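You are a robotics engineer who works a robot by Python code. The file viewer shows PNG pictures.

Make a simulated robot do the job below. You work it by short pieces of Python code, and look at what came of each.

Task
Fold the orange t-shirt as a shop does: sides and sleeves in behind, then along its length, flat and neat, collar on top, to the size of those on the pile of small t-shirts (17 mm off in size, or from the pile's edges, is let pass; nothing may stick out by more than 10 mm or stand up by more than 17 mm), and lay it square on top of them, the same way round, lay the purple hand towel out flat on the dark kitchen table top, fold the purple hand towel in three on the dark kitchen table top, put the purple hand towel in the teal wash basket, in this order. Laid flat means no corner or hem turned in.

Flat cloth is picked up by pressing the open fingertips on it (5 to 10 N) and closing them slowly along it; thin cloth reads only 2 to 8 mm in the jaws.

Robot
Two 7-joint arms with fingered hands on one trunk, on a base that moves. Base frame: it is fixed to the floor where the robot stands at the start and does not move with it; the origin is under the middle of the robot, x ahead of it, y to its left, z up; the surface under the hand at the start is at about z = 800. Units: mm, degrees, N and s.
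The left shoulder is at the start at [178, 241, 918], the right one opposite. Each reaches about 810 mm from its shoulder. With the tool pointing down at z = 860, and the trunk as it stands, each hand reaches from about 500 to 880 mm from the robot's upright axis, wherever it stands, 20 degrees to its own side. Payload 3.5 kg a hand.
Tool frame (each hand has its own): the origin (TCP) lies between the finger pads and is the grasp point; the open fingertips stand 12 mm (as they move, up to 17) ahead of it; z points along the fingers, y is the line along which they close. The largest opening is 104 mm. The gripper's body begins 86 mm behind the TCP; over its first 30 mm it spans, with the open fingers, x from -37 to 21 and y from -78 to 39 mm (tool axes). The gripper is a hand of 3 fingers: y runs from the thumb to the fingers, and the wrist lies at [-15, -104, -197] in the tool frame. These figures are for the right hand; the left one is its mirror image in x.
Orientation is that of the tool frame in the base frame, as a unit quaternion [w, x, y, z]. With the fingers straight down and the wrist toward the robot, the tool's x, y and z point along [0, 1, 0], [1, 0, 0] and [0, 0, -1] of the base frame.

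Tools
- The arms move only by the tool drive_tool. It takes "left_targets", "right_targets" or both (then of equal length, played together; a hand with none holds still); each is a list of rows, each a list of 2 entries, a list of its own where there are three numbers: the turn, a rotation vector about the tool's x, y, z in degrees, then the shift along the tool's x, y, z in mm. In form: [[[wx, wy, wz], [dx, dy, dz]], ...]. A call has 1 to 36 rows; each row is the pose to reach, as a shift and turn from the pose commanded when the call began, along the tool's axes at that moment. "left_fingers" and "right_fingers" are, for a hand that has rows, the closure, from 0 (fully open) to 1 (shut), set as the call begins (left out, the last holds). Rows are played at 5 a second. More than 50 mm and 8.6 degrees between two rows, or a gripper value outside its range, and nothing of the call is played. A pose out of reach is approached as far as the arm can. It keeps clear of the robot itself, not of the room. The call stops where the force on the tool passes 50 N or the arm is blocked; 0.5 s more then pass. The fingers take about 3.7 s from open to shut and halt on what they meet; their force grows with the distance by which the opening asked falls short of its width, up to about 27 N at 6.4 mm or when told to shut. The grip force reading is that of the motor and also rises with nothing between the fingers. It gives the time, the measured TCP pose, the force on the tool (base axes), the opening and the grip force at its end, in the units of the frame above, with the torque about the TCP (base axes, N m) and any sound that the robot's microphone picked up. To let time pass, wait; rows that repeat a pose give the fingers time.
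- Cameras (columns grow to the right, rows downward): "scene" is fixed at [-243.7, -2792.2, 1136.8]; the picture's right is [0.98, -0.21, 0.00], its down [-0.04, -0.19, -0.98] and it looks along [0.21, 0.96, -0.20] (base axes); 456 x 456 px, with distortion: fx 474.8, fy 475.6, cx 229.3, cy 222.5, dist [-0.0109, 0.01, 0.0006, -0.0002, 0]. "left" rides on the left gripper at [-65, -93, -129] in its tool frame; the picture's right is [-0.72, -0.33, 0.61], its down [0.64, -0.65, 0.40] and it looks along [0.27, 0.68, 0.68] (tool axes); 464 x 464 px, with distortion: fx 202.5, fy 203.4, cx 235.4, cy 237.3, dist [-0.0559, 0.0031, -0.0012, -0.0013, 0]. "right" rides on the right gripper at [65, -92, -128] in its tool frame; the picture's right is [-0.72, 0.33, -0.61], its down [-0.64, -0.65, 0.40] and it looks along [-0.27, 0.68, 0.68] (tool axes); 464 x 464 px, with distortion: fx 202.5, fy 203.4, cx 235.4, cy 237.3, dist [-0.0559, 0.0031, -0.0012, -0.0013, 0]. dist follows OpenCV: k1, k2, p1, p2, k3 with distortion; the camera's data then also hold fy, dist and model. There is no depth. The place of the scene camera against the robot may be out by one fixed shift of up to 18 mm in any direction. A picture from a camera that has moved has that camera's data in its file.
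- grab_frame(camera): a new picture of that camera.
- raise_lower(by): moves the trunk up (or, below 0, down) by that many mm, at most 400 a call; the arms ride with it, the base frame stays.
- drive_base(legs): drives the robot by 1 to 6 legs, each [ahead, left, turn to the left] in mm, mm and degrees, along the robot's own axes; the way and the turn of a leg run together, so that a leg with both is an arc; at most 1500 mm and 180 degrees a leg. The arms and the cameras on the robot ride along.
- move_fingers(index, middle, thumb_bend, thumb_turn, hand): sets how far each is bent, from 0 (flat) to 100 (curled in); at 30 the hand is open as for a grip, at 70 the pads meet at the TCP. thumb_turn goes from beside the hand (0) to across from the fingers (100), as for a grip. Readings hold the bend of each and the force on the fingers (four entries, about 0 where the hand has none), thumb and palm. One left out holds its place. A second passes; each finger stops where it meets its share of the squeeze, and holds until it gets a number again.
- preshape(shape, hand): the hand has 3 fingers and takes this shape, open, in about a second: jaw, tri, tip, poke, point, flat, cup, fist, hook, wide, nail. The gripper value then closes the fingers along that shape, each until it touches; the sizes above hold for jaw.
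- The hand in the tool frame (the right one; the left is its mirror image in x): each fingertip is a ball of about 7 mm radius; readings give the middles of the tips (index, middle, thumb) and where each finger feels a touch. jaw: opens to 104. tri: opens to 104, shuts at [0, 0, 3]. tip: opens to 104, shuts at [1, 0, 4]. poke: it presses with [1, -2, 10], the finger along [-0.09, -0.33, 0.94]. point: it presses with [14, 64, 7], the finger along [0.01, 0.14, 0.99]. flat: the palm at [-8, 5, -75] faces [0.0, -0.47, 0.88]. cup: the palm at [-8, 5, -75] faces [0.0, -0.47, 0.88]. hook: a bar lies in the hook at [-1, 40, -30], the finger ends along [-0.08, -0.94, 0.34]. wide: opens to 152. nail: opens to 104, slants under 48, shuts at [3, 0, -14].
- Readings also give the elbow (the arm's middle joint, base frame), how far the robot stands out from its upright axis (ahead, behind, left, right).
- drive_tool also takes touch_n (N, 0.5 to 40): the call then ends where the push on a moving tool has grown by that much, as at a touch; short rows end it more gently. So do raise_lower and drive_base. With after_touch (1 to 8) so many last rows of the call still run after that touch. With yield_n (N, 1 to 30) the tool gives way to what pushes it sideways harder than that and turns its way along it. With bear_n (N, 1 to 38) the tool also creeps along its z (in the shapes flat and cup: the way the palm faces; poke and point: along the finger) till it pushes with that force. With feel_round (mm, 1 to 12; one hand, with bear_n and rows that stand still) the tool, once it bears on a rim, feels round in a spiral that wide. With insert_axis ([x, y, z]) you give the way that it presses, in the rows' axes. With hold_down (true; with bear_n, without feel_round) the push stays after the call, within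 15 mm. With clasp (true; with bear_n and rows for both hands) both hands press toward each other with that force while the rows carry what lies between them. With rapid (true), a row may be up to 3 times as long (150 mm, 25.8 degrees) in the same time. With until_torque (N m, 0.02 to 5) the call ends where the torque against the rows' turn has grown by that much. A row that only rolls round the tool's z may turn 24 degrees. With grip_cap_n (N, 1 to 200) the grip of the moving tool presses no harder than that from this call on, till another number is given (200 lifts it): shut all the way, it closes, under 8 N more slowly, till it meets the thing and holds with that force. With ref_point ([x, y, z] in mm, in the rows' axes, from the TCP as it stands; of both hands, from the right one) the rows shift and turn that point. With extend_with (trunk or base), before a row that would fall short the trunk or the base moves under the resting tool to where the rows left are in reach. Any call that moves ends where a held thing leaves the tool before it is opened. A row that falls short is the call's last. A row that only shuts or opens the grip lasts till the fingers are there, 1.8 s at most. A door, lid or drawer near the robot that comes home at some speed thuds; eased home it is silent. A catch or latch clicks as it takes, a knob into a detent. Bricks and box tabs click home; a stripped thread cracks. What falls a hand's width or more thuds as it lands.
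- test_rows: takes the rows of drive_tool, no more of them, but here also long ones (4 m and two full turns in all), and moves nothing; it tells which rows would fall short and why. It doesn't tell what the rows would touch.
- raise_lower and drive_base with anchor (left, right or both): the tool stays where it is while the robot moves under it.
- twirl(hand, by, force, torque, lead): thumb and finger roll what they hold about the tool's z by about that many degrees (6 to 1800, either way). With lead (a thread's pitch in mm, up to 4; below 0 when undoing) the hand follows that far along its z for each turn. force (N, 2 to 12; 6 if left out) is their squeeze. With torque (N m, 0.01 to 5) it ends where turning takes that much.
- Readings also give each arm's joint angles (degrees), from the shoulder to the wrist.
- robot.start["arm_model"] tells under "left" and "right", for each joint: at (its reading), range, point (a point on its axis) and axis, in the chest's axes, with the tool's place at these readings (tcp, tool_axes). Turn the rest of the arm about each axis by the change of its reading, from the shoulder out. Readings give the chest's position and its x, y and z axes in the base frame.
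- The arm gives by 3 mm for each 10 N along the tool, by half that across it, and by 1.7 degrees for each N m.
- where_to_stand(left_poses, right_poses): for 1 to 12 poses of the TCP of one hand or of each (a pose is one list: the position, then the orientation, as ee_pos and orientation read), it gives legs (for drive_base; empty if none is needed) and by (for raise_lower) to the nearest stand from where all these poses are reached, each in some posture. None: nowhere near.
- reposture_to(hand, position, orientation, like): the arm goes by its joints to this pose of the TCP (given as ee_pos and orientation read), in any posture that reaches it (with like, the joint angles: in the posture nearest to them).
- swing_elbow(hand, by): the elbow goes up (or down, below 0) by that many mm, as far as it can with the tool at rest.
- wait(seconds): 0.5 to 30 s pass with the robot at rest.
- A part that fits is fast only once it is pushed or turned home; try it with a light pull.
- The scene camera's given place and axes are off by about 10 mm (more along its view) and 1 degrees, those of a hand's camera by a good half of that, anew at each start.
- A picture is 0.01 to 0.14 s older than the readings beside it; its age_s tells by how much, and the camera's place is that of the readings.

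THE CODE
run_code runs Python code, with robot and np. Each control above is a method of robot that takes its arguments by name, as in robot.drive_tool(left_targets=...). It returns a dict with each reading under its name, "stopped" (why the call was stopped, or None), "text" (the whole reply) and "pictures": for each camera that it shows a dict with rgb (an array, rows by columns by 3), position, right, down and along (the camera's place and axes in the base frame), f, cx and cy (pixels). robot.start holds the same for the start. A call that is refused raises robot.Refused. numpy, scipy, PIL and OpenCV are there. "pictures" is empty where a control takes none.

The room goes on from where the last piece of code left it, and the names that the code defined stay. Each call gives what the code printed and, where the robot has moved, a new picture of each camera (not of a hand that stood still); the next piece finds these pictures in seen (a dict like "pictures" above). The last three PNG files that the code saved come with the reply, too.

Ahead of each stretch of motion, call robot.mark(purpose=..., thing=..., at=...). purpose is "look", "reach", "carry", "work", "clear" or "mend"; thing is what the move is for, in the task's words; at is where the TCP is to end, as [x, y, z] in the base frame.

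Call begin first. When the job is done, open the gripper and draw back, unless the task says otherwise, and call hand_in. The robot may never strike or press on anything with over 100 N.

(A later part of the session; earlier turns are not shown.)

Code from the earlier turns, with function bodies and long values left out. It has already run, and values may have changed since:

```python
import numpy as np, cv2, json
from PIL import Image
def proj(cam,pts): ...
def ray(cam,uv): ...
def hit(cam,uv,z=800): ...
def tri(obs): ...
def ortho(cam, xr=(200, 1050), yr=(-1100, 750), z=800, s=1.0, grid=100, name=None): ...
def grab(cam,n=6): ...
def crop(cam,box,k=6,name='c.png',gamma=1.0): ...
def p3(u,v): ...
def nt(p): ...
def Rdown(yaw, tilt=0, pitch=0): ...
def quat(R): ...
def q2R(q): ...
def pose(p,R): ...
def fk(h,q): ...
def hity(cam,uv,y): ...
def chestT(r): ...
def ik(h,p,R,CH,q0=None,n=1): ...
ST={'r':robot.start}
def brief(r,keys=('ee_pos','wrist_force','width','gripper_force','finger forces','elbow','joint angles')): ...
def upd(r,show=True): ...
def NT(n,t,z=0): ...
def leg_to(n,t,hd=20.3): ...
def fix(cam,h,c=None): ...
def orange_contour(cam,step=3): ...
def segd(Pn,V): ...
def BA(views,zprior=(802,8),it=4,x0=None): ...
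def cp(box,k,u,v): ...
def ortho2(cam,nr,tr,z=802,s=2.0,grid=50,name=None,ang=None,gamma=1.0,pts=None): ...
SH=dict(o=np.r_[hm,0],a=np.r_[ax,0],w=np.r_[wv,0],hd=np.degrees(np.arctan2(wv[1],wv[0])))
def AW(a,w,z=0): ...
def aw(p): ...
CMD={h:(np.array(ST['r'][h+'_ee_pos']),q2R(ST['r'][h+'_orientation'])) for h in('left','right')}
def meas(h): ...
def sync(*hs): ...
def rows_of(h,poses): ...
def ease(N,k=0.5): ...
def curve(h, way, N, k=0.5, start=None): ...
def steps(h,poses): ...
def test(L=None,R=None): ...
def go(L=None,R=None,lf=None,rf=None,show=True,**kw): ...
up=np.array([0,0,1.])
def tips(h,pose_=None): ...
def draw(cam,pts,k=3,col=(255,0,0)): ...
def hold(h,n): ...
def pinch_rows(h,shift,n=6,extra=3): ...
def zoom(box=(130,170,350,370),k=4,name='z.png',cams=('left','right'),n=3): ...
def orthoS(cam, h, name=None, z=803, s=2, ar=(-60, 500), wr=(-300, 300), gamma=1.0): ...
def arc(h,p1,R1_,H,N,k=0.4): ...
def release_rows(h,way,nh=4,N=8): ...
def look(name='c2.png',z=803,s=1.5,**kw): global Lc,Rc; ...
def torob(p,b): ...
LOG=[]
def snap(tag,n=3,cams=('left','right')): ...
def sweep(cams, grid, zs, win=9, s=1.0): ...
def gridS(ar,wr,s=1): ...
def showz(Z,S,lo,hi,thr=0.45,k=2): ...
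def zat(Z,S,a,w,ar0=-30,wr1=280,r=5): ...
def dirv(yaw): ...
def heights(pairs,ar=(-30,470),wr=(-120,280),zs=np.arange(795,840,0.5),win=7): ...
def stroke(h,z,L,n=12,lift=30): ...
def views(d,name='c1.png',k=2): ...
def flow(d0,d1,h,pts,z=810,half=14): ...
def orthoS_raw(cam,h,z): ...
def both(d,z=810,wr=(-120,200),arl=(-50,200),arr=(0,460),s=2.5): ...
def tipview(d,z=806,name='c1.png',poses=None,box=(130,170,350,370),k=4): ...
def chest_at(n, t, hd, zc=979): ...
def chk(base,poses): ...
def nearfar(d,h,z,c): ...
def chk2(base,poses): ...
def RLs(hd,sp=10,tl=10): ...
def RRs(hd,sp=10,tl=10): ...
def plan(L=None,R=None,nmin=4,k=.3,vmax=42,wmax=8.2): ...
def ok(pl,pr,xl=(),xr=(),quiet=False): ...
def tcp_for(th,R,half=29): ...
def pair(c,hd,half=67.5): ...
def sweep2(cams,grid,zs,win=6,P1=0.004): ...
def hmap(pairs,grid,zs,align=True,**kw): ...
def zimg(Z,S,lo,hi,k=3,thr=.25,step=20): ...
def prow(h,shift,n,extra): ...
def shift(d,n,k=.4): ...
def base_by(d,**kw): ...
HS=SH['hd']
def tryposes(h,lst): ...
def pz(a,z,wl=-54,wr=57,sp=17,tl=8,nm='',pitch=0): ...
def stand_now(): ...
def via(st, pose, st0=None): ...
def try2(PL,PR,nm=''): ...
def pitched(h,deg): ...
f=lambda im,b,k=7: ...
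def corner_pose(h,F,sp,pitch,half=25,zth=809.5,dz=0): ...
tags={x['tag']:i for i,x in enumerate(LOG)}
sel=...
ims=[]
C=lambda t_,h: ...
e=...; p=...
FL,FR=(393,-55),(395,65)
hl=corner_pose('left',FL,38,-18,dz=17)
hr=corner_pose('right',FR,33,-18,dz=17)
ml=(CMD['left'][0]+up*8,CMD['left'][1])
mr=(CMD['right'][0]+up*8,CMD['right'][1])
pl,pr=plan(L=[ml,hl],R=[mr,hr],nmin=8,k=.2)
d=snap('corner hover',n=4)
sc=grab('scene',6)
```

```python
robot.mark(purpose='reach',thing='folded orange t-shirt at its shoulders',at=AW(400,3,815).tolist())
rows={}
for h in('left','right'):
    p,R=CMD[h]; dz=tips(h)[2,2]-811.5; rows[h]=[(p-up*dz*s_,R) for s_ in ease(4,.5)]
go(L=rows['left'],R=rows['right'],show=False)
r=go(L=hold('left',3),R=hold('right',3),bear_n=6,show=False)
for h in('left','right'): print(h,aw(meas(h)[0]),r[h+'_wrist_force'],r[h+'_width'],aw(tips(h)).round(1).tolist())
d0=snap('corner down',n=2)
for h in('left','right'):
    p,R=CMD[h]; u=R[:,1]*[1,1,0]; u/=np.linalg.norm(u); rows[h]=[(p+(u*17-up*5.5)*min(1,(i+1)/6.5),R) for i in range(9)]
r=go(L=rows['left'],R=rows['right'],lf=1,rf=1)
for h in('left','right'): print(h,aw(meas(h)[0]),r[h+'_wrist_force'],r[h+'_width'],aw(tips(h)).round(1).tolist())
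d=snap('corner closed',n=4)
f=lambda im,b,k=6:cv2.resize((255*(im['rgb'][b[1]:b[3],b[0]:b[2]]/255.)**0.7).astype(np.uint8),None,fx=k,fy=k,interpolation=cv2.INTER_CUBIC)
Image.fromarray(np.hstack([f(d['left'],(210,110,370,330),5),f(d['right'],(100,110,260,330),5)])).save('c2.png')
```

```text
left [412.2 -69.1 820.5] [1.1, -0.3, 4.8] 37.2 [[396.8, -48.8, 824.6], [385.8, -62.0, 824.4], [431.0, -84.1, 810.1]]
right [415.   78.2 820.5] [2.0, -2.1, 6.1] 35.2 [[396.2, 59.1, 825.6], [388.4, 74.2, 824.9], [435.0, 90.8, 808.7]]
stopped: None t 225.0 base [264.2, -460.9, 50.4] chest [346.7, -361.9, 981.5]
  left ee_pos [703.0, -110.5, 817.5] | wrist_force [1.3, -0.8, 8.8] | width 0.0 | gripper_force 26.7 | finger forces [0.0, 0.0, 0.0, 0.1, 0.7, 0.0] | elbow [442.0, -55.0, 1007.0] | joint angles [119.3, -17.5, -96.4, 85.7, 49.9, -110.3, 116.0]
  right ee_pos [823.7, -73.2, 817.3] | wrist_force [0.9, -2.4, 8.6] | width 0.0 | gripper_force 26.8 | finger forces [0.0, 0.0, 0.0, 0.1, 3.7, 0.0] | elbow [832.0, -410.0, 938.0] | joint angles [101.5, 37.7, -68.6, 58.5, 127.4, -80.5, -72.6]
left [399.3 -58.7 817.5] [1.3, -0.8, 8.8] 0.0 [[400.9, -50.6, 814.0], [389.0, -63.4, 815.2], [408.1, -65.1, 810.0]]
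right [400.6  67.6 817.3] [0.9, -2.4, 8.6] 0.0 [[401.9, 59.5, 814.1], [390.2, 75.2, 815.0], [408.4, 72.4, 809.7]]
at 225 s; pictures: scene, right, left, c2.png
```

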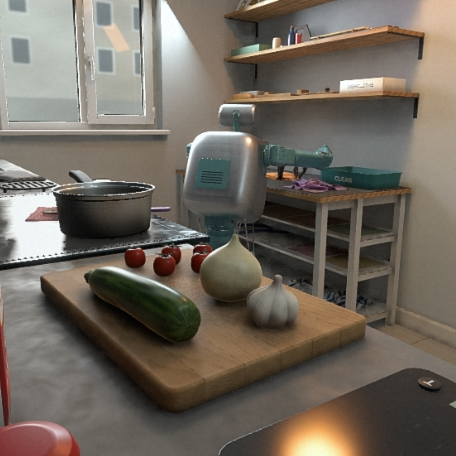

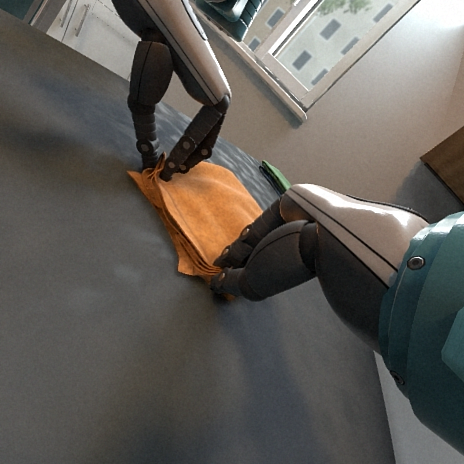

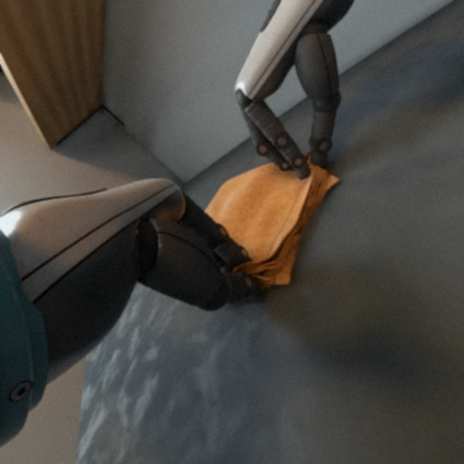

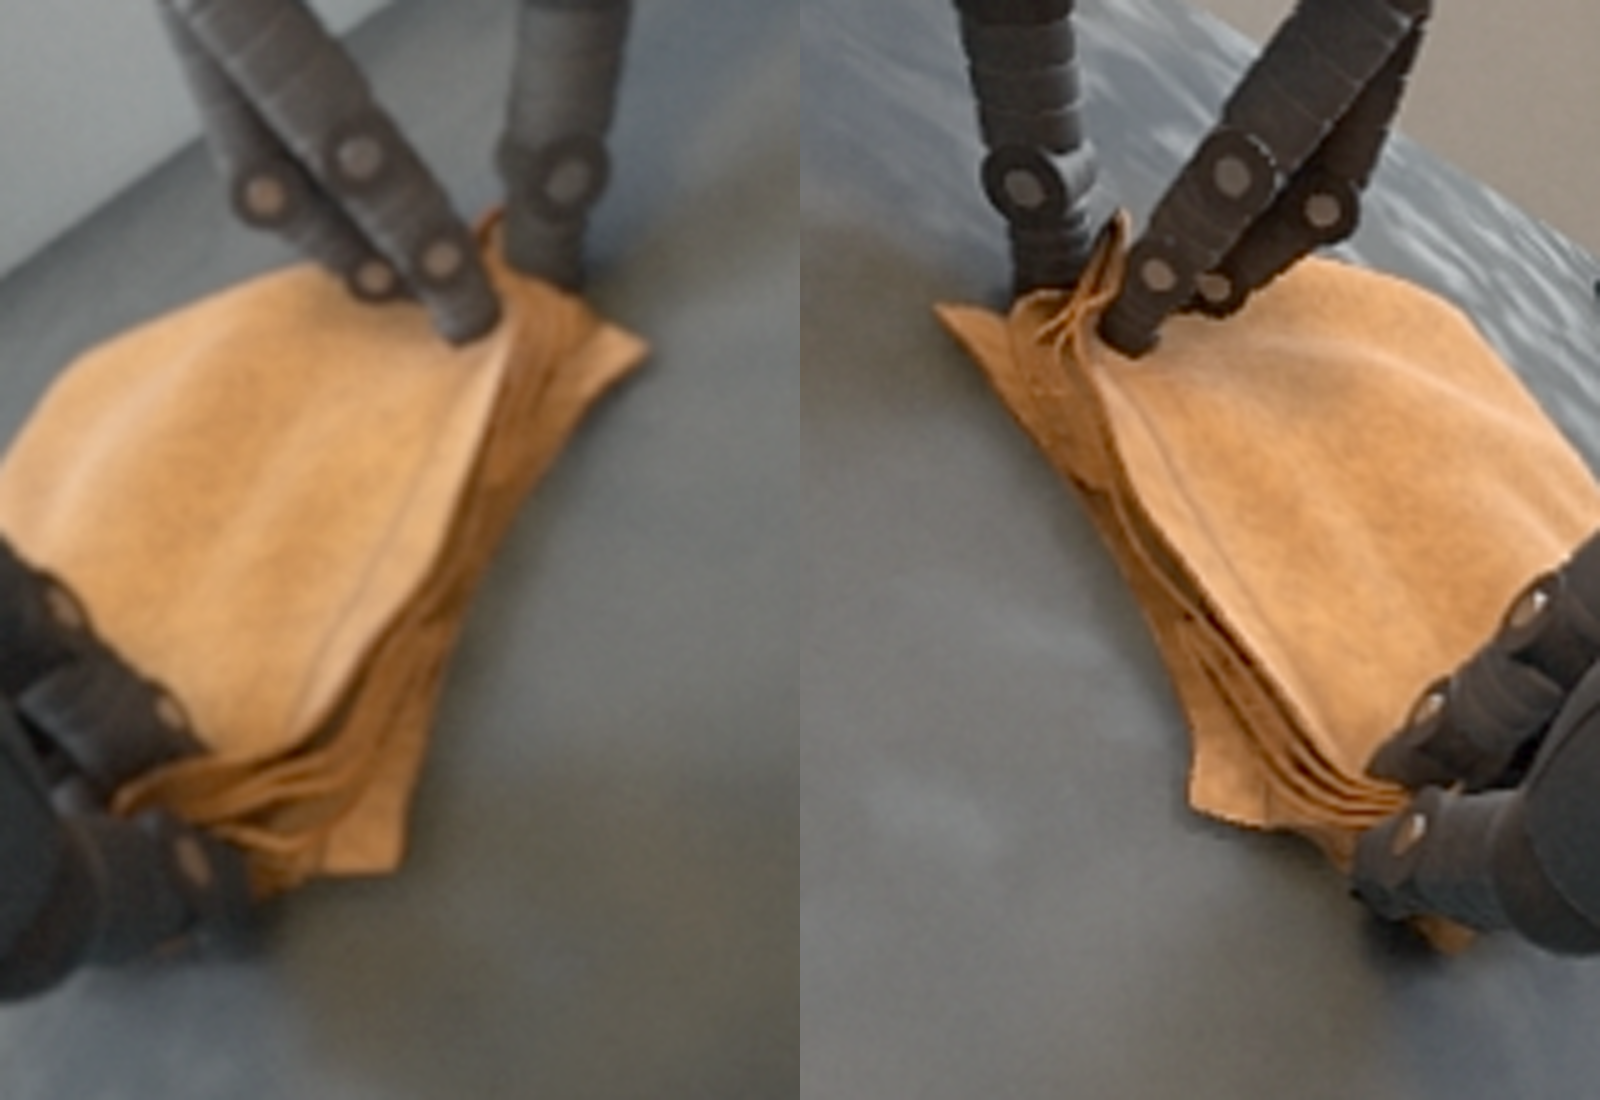

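```python
robot.mark(purpose='carry',thing='folded orange t-shirt',at=AW(390,4,880).tolist())
SPL,SPR=38,33
def pk(a,z,pitch,dw=0): return (AW(a,-59+dw,z),Rdown(HS+90-SPL,pitch=pitch)),(AW(a+1,68+dw,z),Rdown(HS+90+SPR,pitch=pitch))
W=[pk(398,840,-17),pk(390,882,-12)]
pl,pr=plan(L=[w[0] for w in W],R=[w[1] for w in W],nmin=6)
if ok(pl,pr,quiet=True): go(L=pl,R=pr); sync()
d=snap('pick lifted',n=4); views(d)
Image.fromarray(np.hstack([f(d['left'],(200,110,380,350),5),f(d['right'],(90,110,270,350),5)])).save('c2.png')
```

```text
stopped: None t 226.9 base [264.2, -460.9, 50.4] chest [347.8, -360.8, 980.7]
  left ee_pos [700.0, -101.7, 880.7] | wrist_force [1.1, 0.6, 0.0] | width 0.0 | gripper_force 27.4 | finger forces [0.0, 0.1, 0.0, 0.0, 0.1, 0.0] | elbow [425.0, -48.0, 1063.0] | joint angles [130.2, -13.8, -91.7, 84.1, 63.4, -106.6, 111.2]
  right ee_pos [819.8, -62.7, 878.6] | wrist_force [0.0, 0.2, -0.8] | width 0.0 | gripper_force 26.7 | finger forces [0.0, 0.1, 0.0, 0.0, 0.1, 0.0] | elbow [826.0, -386.0, 980.0] | joint angles [111.2, 33.4, -70.0, 55.9, 123.2, -86.1, -64.8]
at 227 s; pictures: scene, right, left, c1.png, c2.png
```

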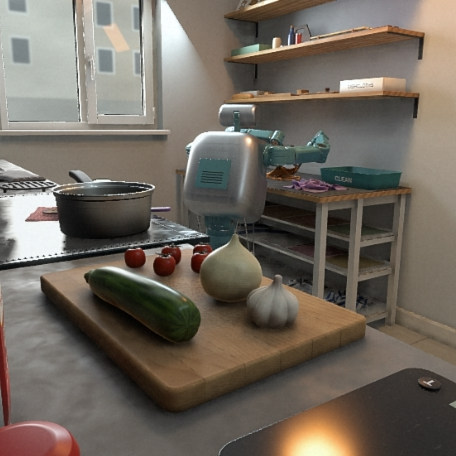

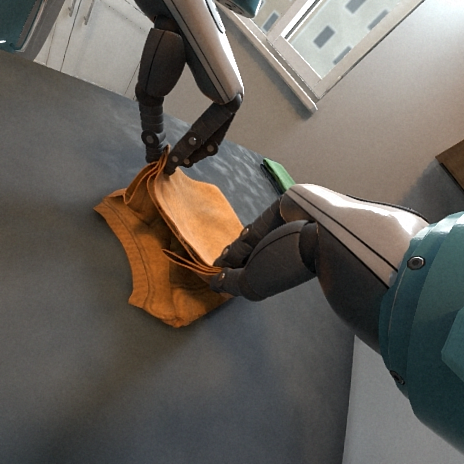

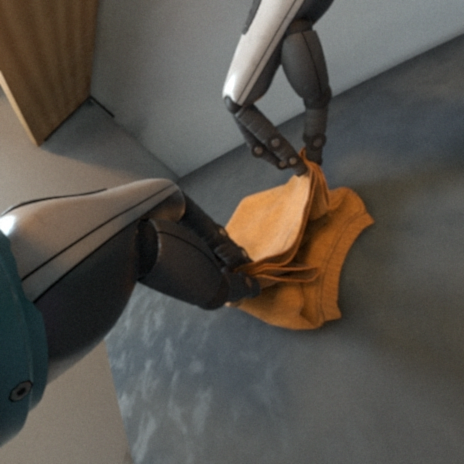

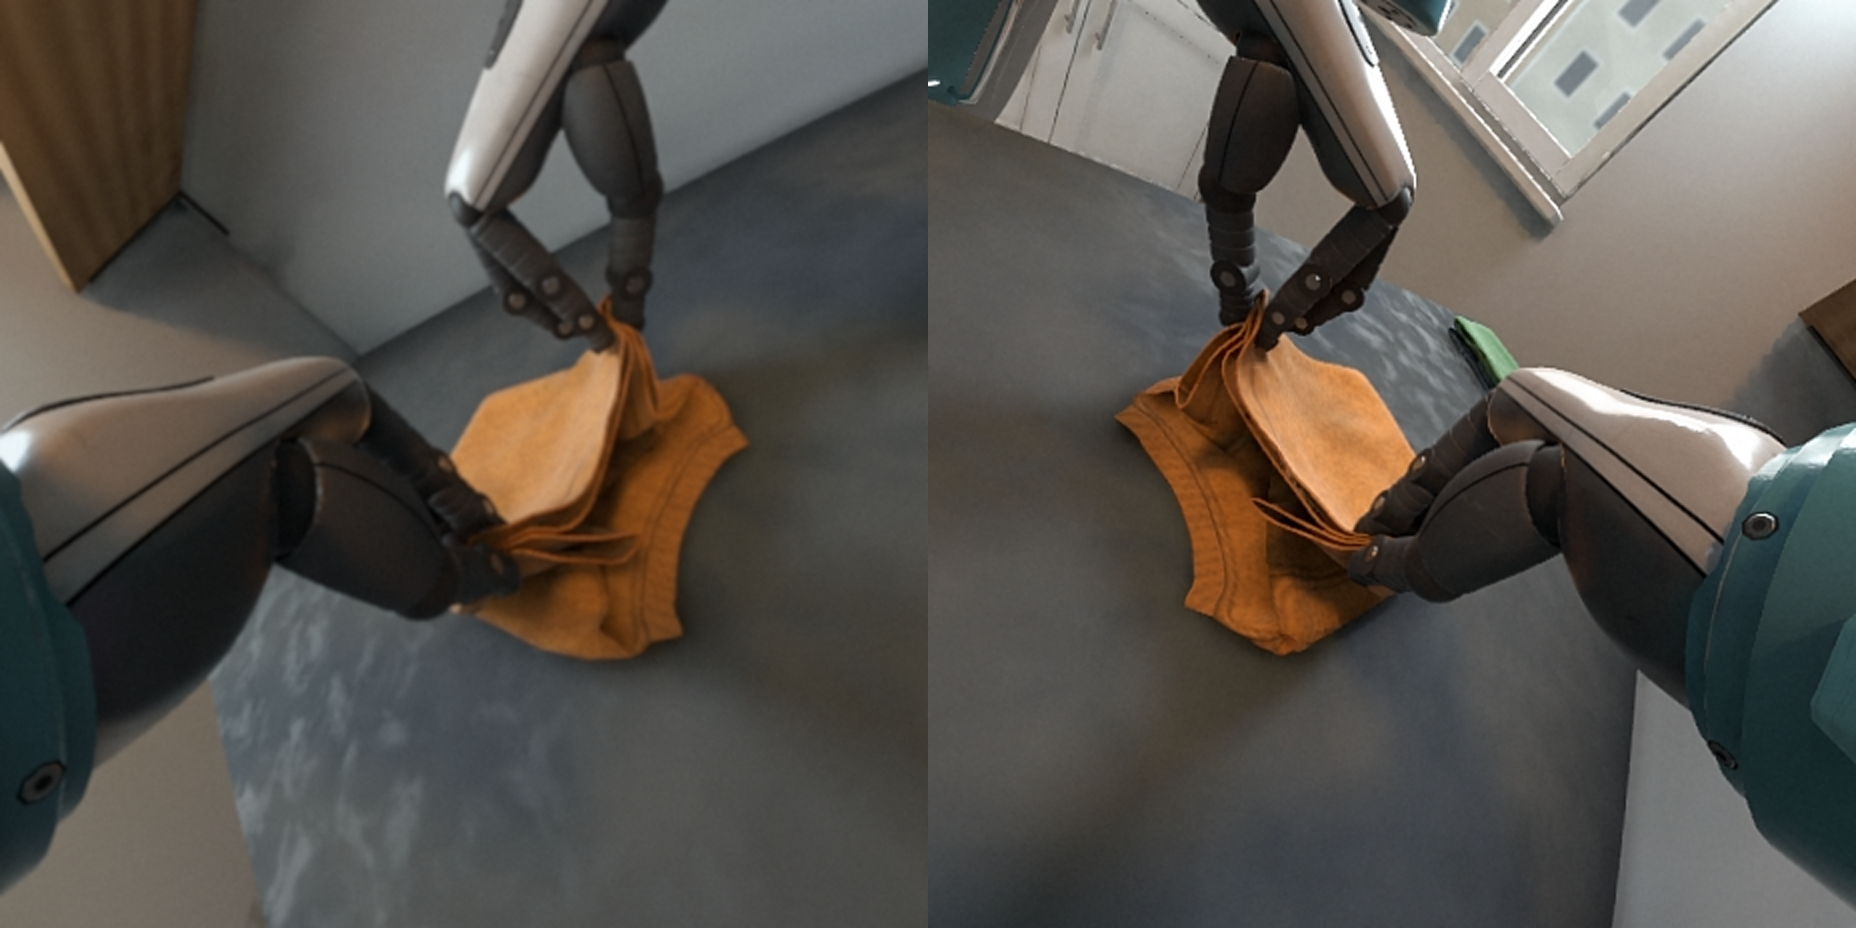

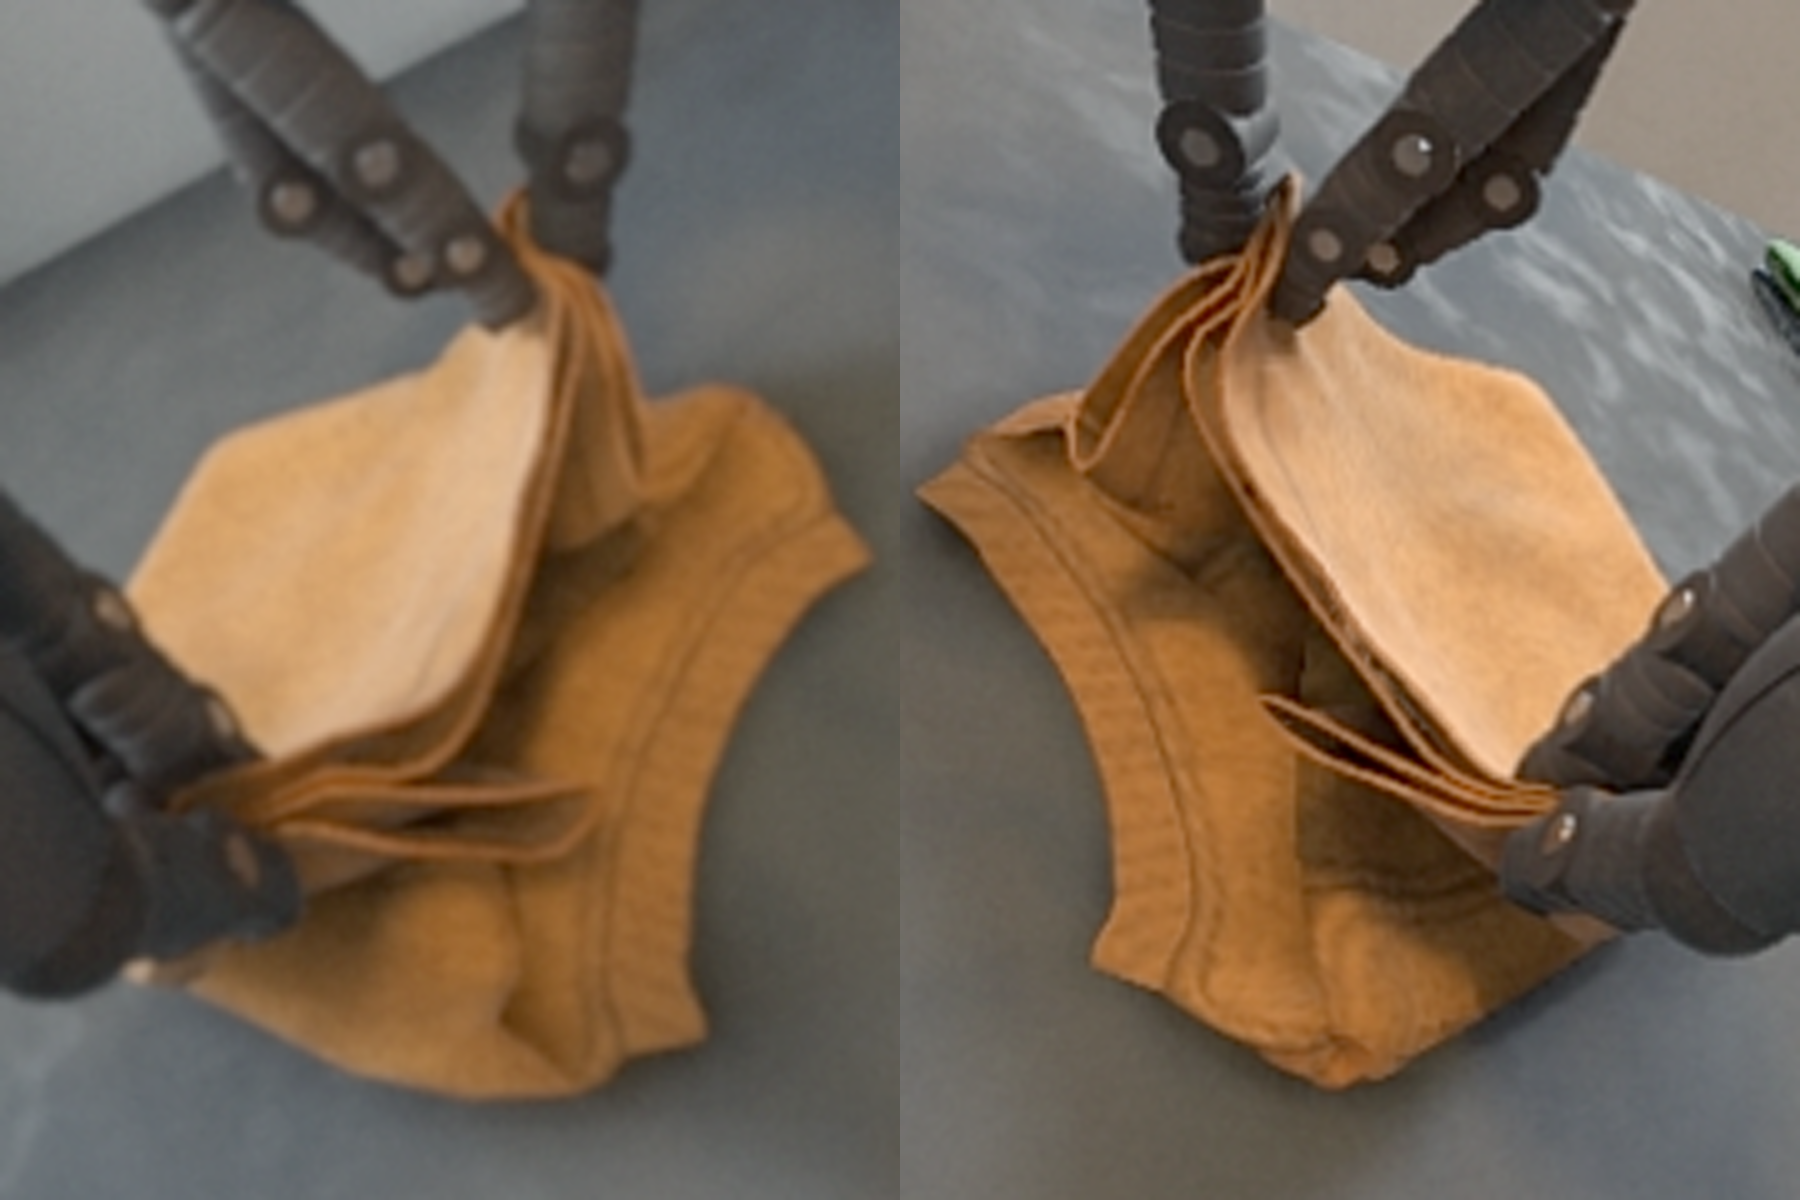

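```python
tags={x['tag']:i for i,x in enumerate(LOG)}
def T2(t_,uvl,uvr):
    p,e=tri([(C(t_,'left'),uvl),(C(t_,'right'),uvr)]); return aw(p).round(1).tolist(),np.abs(e).max()
print('lifted far',T2('pick lifted',(374,222.3),(128.5,302.2)),'near',T2('pick lifted',(340.8,317.3),(93.3,208.3)))
print('closed2 far',T2('corner closed',(340,179.8),(178.4,271)),'near',T2('corner closed',(290.4,284),(126.8,171)))
print('down1 far',T2('pick down',(358.5,184),(185,276)),'near',T2('pick down',(283.5,289),(100,182.5)))
print('swept far',T2('corners swept',(362,215),(169.5,288.5)),'near',T2('corners swept',(304.5,302),(101,216.5)))
both(d,z=803,wr=(-130,130),arl=(250,470),arr=(250,470),s=4)
```

```text
lifted far ([438.8, 48.0, 799.9], np.float64(1.0)) near ([438.4, -52.2, 805.3], np.float64(1.1))
closed2 far ([435.2, 51.0, 801.7], np.float64(0.8)) near ([434.9, -52.2, 804.2], np.float64(1.3))
down1 far ([432.8, 51.4, 796.8], np.float64(0.2)) near ([434.4, -53.5, 793.2], np.float64(0.3))
swept far ([433.6, 48.9, 807.5], np.float64(0.2)) near ([437.4, -52.0, 798.5], np.float64(0.4))
at 227 s; pictures: c2.png
```

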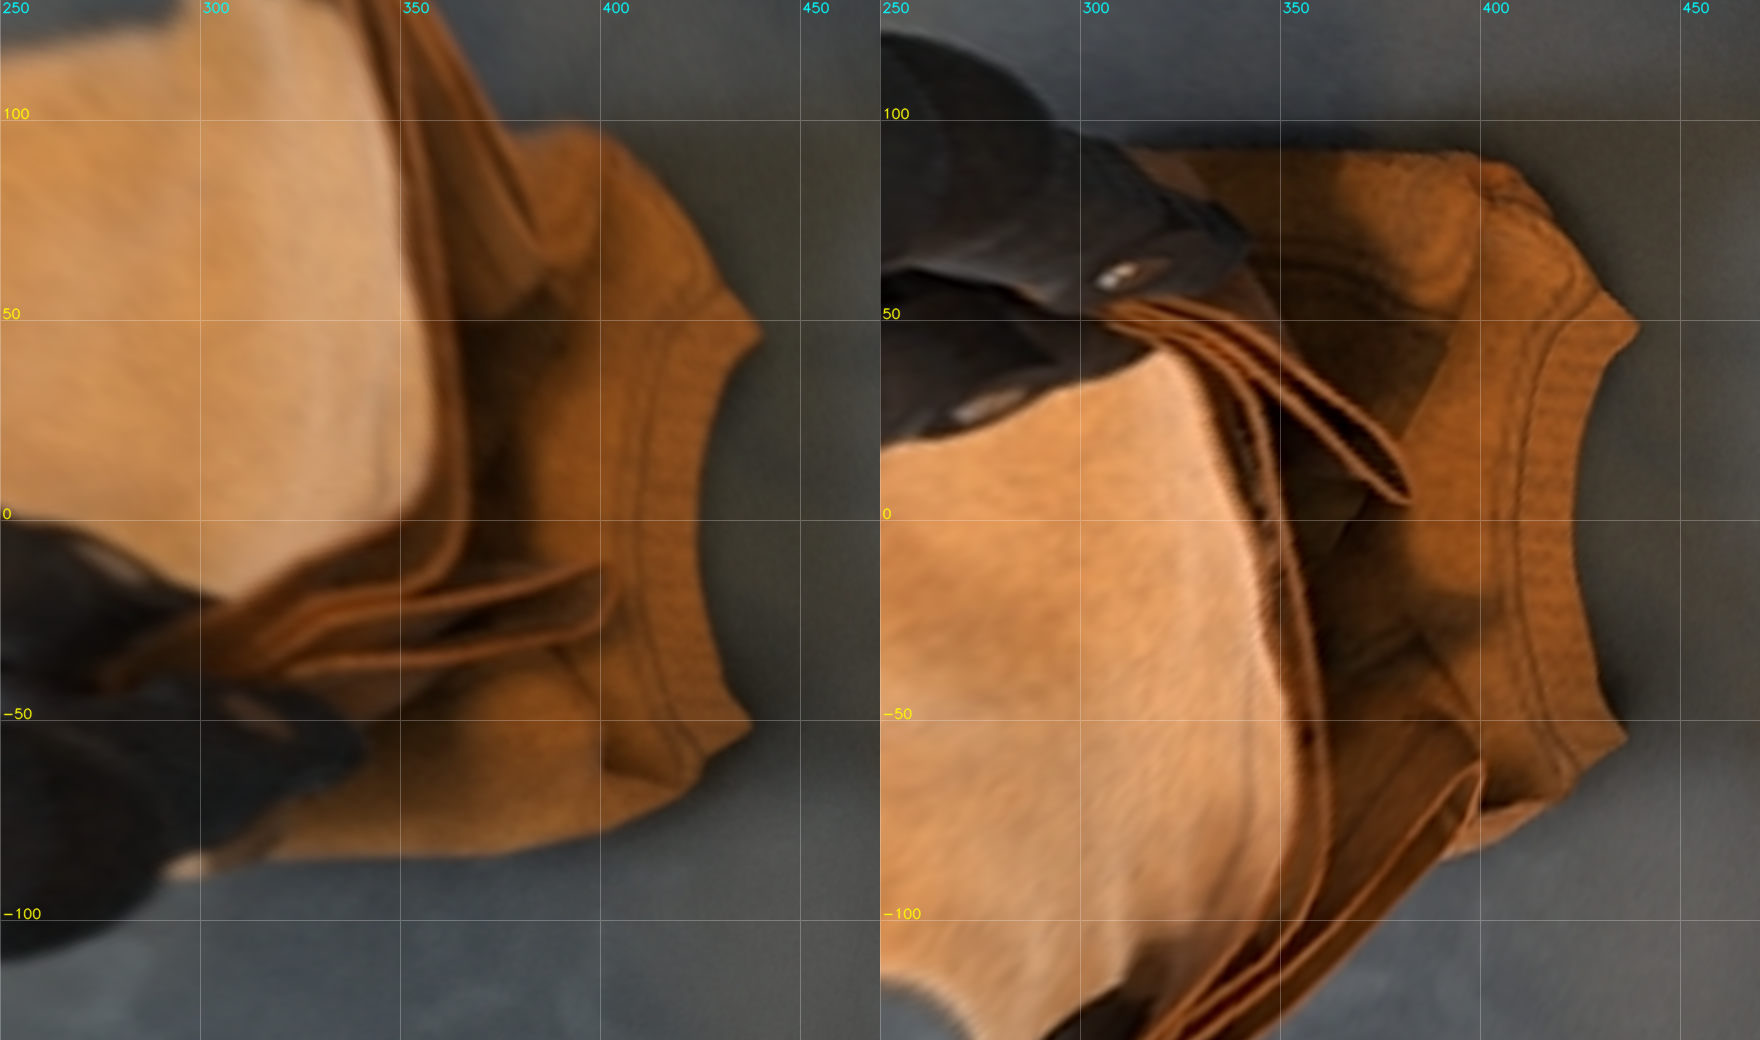

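```python
def fp(h,F,yaw,half,zf=814.0,zt=809.0,pmax=20,dz=0,tz=(4.2,3.2)):
    # pose with finger-tip middles at F (height zf) and the thumb tip at height zt, as far as pmax allows
    pt=-min(pmax,np.degrees(np.arcsin(min(1,(zf-zt+tz[0]-tz[1])/(2*half)))))
    R=Rdown(yaw,pitch=pt); return AW(F[0],F[1],zf+dz)-R@np.array([0,half,tz[0]]),R
FL,FR=(372,-49),(370,58); YL,YR=HS+66,HS+107
halves=[31.5,29,26,23,20,17,14.5,12,9.5,7.5,7,7]
for pm in(20,16):
    try2([fp('left',FL,YL,x,pmax=pm) for x in halves],[fp('right',FR,YR,x,pmax=pm) for x in halves],pm)
print([aw(fp('left',FL,YL,x)[0]).round(1).tolist() for x in halves[::3]])
for h,F,Y in(('left',FL,YL),('right',FR,YR)):
    p,R=fp(h,F,Y,31.5); print(aw(p+R@np.array([0,-31.5,3.2])))
```

```text
20 OK
16 OK
[[401.0, -61.9, 815.2], [393.3, -58.5, 815.2], [385.8, -55.1, 815.1], [379.8, -52.5, 815.4]]
[429.4 -74.5 809. ]
[430.1  76.4 809. ]
at 227 s; pictures: scene
```

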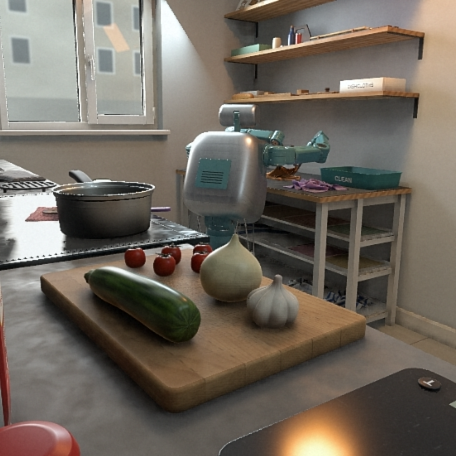

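```python
robot.mark(purpose='mend',thing='folded orange t-shirt at its shoulders',at=AW(400,3,845).tolist())
W=[pk(397,855,-11),pk(400,832,-10)]
pl,pr=plan(L=[w[0] for w in W],R=[w[1] for w in W],nmin=5)
go(L=pl,R=pr,show=False)
hl=fp('left',FL,YL,31.5,dz=30); hr=fp('right',FR,YR,31.5,dz=30)
ml=(CMD['left'][0]+up*3+SH['a']*4,CMD['left'][1]); mr=(CMD['right'][0]+up*3+SH['a']*4,CMD['right'][1])
pl=[CMD['left'],ml]+curve('left',[hl],7,start=ml); pr=[CMD['right'],mr]+curve('right',[hr],7,start=mr)
if ok(pl,pr,quiet=True): go(L=pl,R=pr,lf=0.52,rf=0.52)
for h in('left','right'): print(h,aw(meas(h)[0]),aw(tips(h)).round(1).tolist(),ST['r'][h+'_fingertips'])
d=snap('deep hover',n=4); views(d)
both(d,z=808,wr=(-130,130),arl=(170,460),arr=(170,460),s=3.2)
```

```text
stopped: None t 231.9 base [264.2, -460.9, 50.4] chest [347.5, -361.1, 981.6]
  left ee_pos [700.3, -112.8, 844.1] | wrist_force [0.0, 0.3, 0.2] | width 50.0 | gripper_force 0.1 | finger forces [0.0, 0.0, 0.0, 0.1, 0.0, 0.1] | elbow [445.0, -71.0, 1034.0] | joint angles [124.7, -20.1, -91.9, 71.9, 67.2, -111.2, 118.3]
  right ee_pos [823.7, -74.0, 844.7] | wrist_force [0.2, 0.7, -0.8] | width 49.2 | gripper_force 0.1 | finger forces [0.1, 0.0, 0.0, 0.0, 0.1, 0.0] | elbow [840.0, -432.0, 972.0] | joint angles [109.6, 42.7, -74.9, 75.2, 113.7, -71.0, -44.4]
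left [400.6 -62.  844.1] [[373.3, -43.2, 843.2], [366.6, -59.2, 843.9], [429.9, -74.3, 837.6]] [[-5.9, 32.4, 4.0], [11.4, 32.0, 3.4], [-0.8, -32.2, 3.4]]
right [401.3  67.4 844.7] [[372.0, 52.6, 844.0], [366.8, 67.9, 843.4], [433.5, 77.6, 838.1]] [[5.6, 32.1, 3.8], [-10.6, 32.6, 4.5], [-0.4, -34.2, 3.3]]
at 232 s; pictures: scene, right, left, c1.png, c2.png
```

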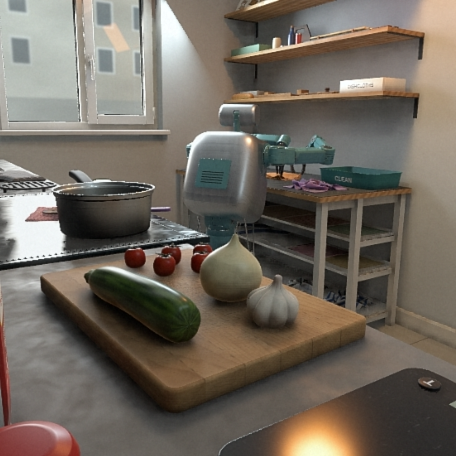

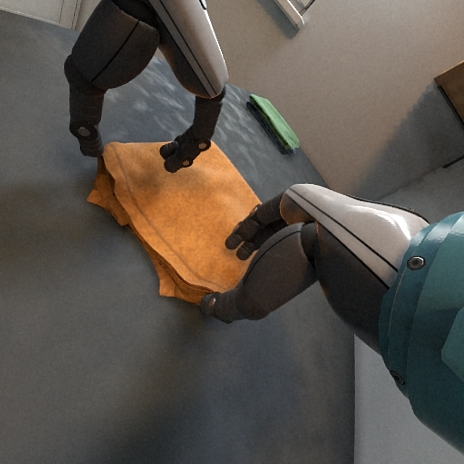

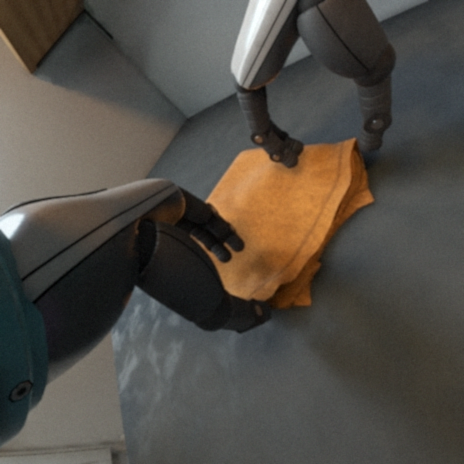

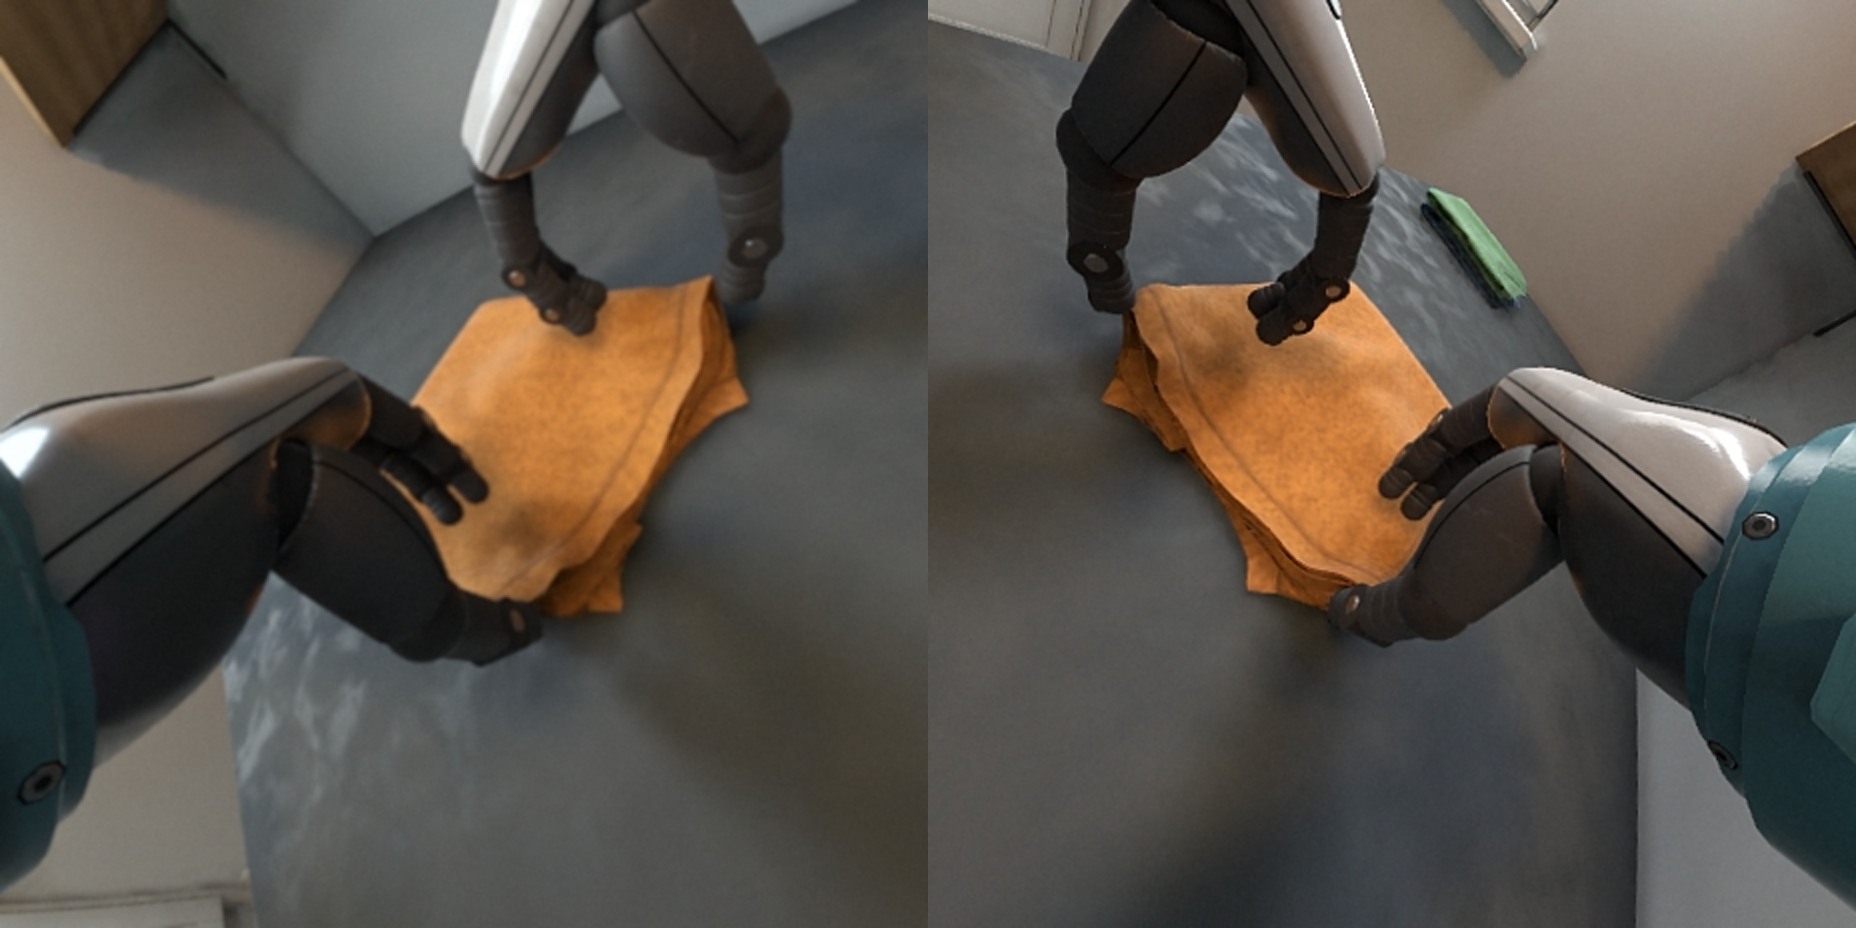

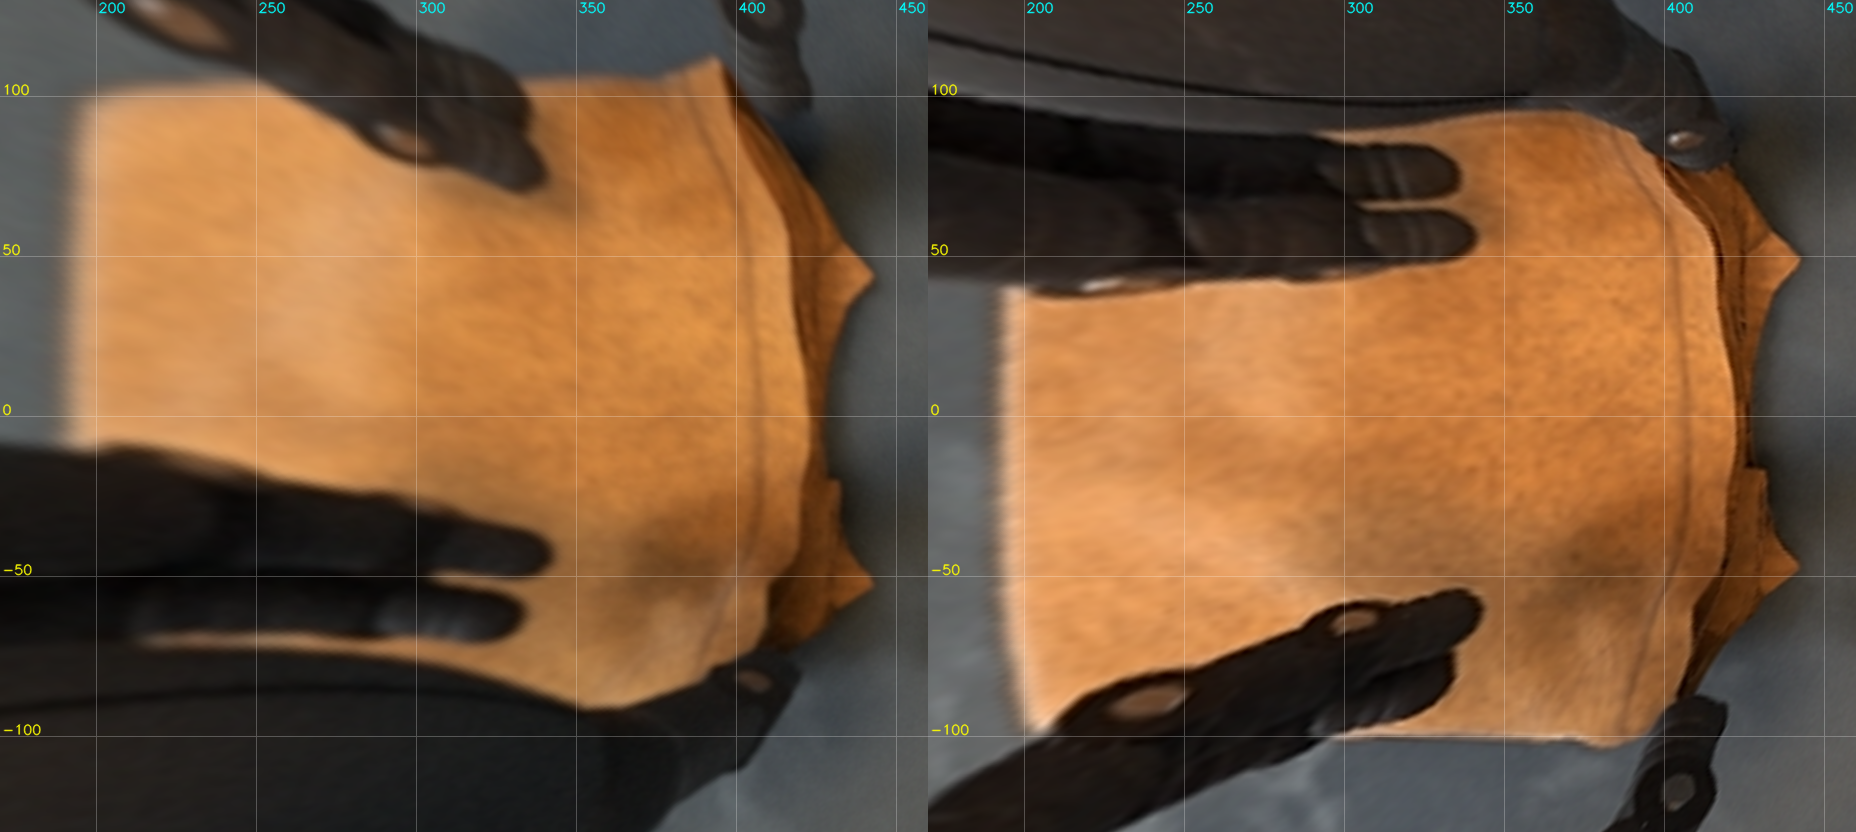

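```python
robot.mark(purpose='reach',thing='folded orange t-shirt at its shoulders',at=AW(379,4,815).tolist())
sync()
pl,pr=plan(L=[fp('left',FL,YL,32.2,dz=2,tz=(3.8,3.4))],R=[fp('right',FR,YR,33.2,dz=2,tz=(4.1,3.3))],nmin=5,k=.6)
go(L=pl,R=pr,show=False)
r=go(L=hold('left',3),R=hold('right',3),bear_n=8,show=False)
for h in('left','right'): print(h,aw(meas(h)[0]),r[h+'_wrist_force'],r[h+'_width'],aw(tips(h)).round(1).tolist())
d0=snap('deep down',n=3); views(d0)
```

```text
left [400.7 -62.2 816.3] [0.4, 0.3, 5.3] 50.0 [[373.2, -43.5, 815.4], [366.6, -59.5, 815.8], [430.0, -74.3, 809.9]]
right [401.   67.3 815.7] [-1.0, 0.0, 5.3] 50.4 [[371.7, 52.6, 815.0], [366.4, 67.9, 814.2], [433.2, 77.4, 809.2]]
at 235 s; pictures: scene, right, left, c1.png
```

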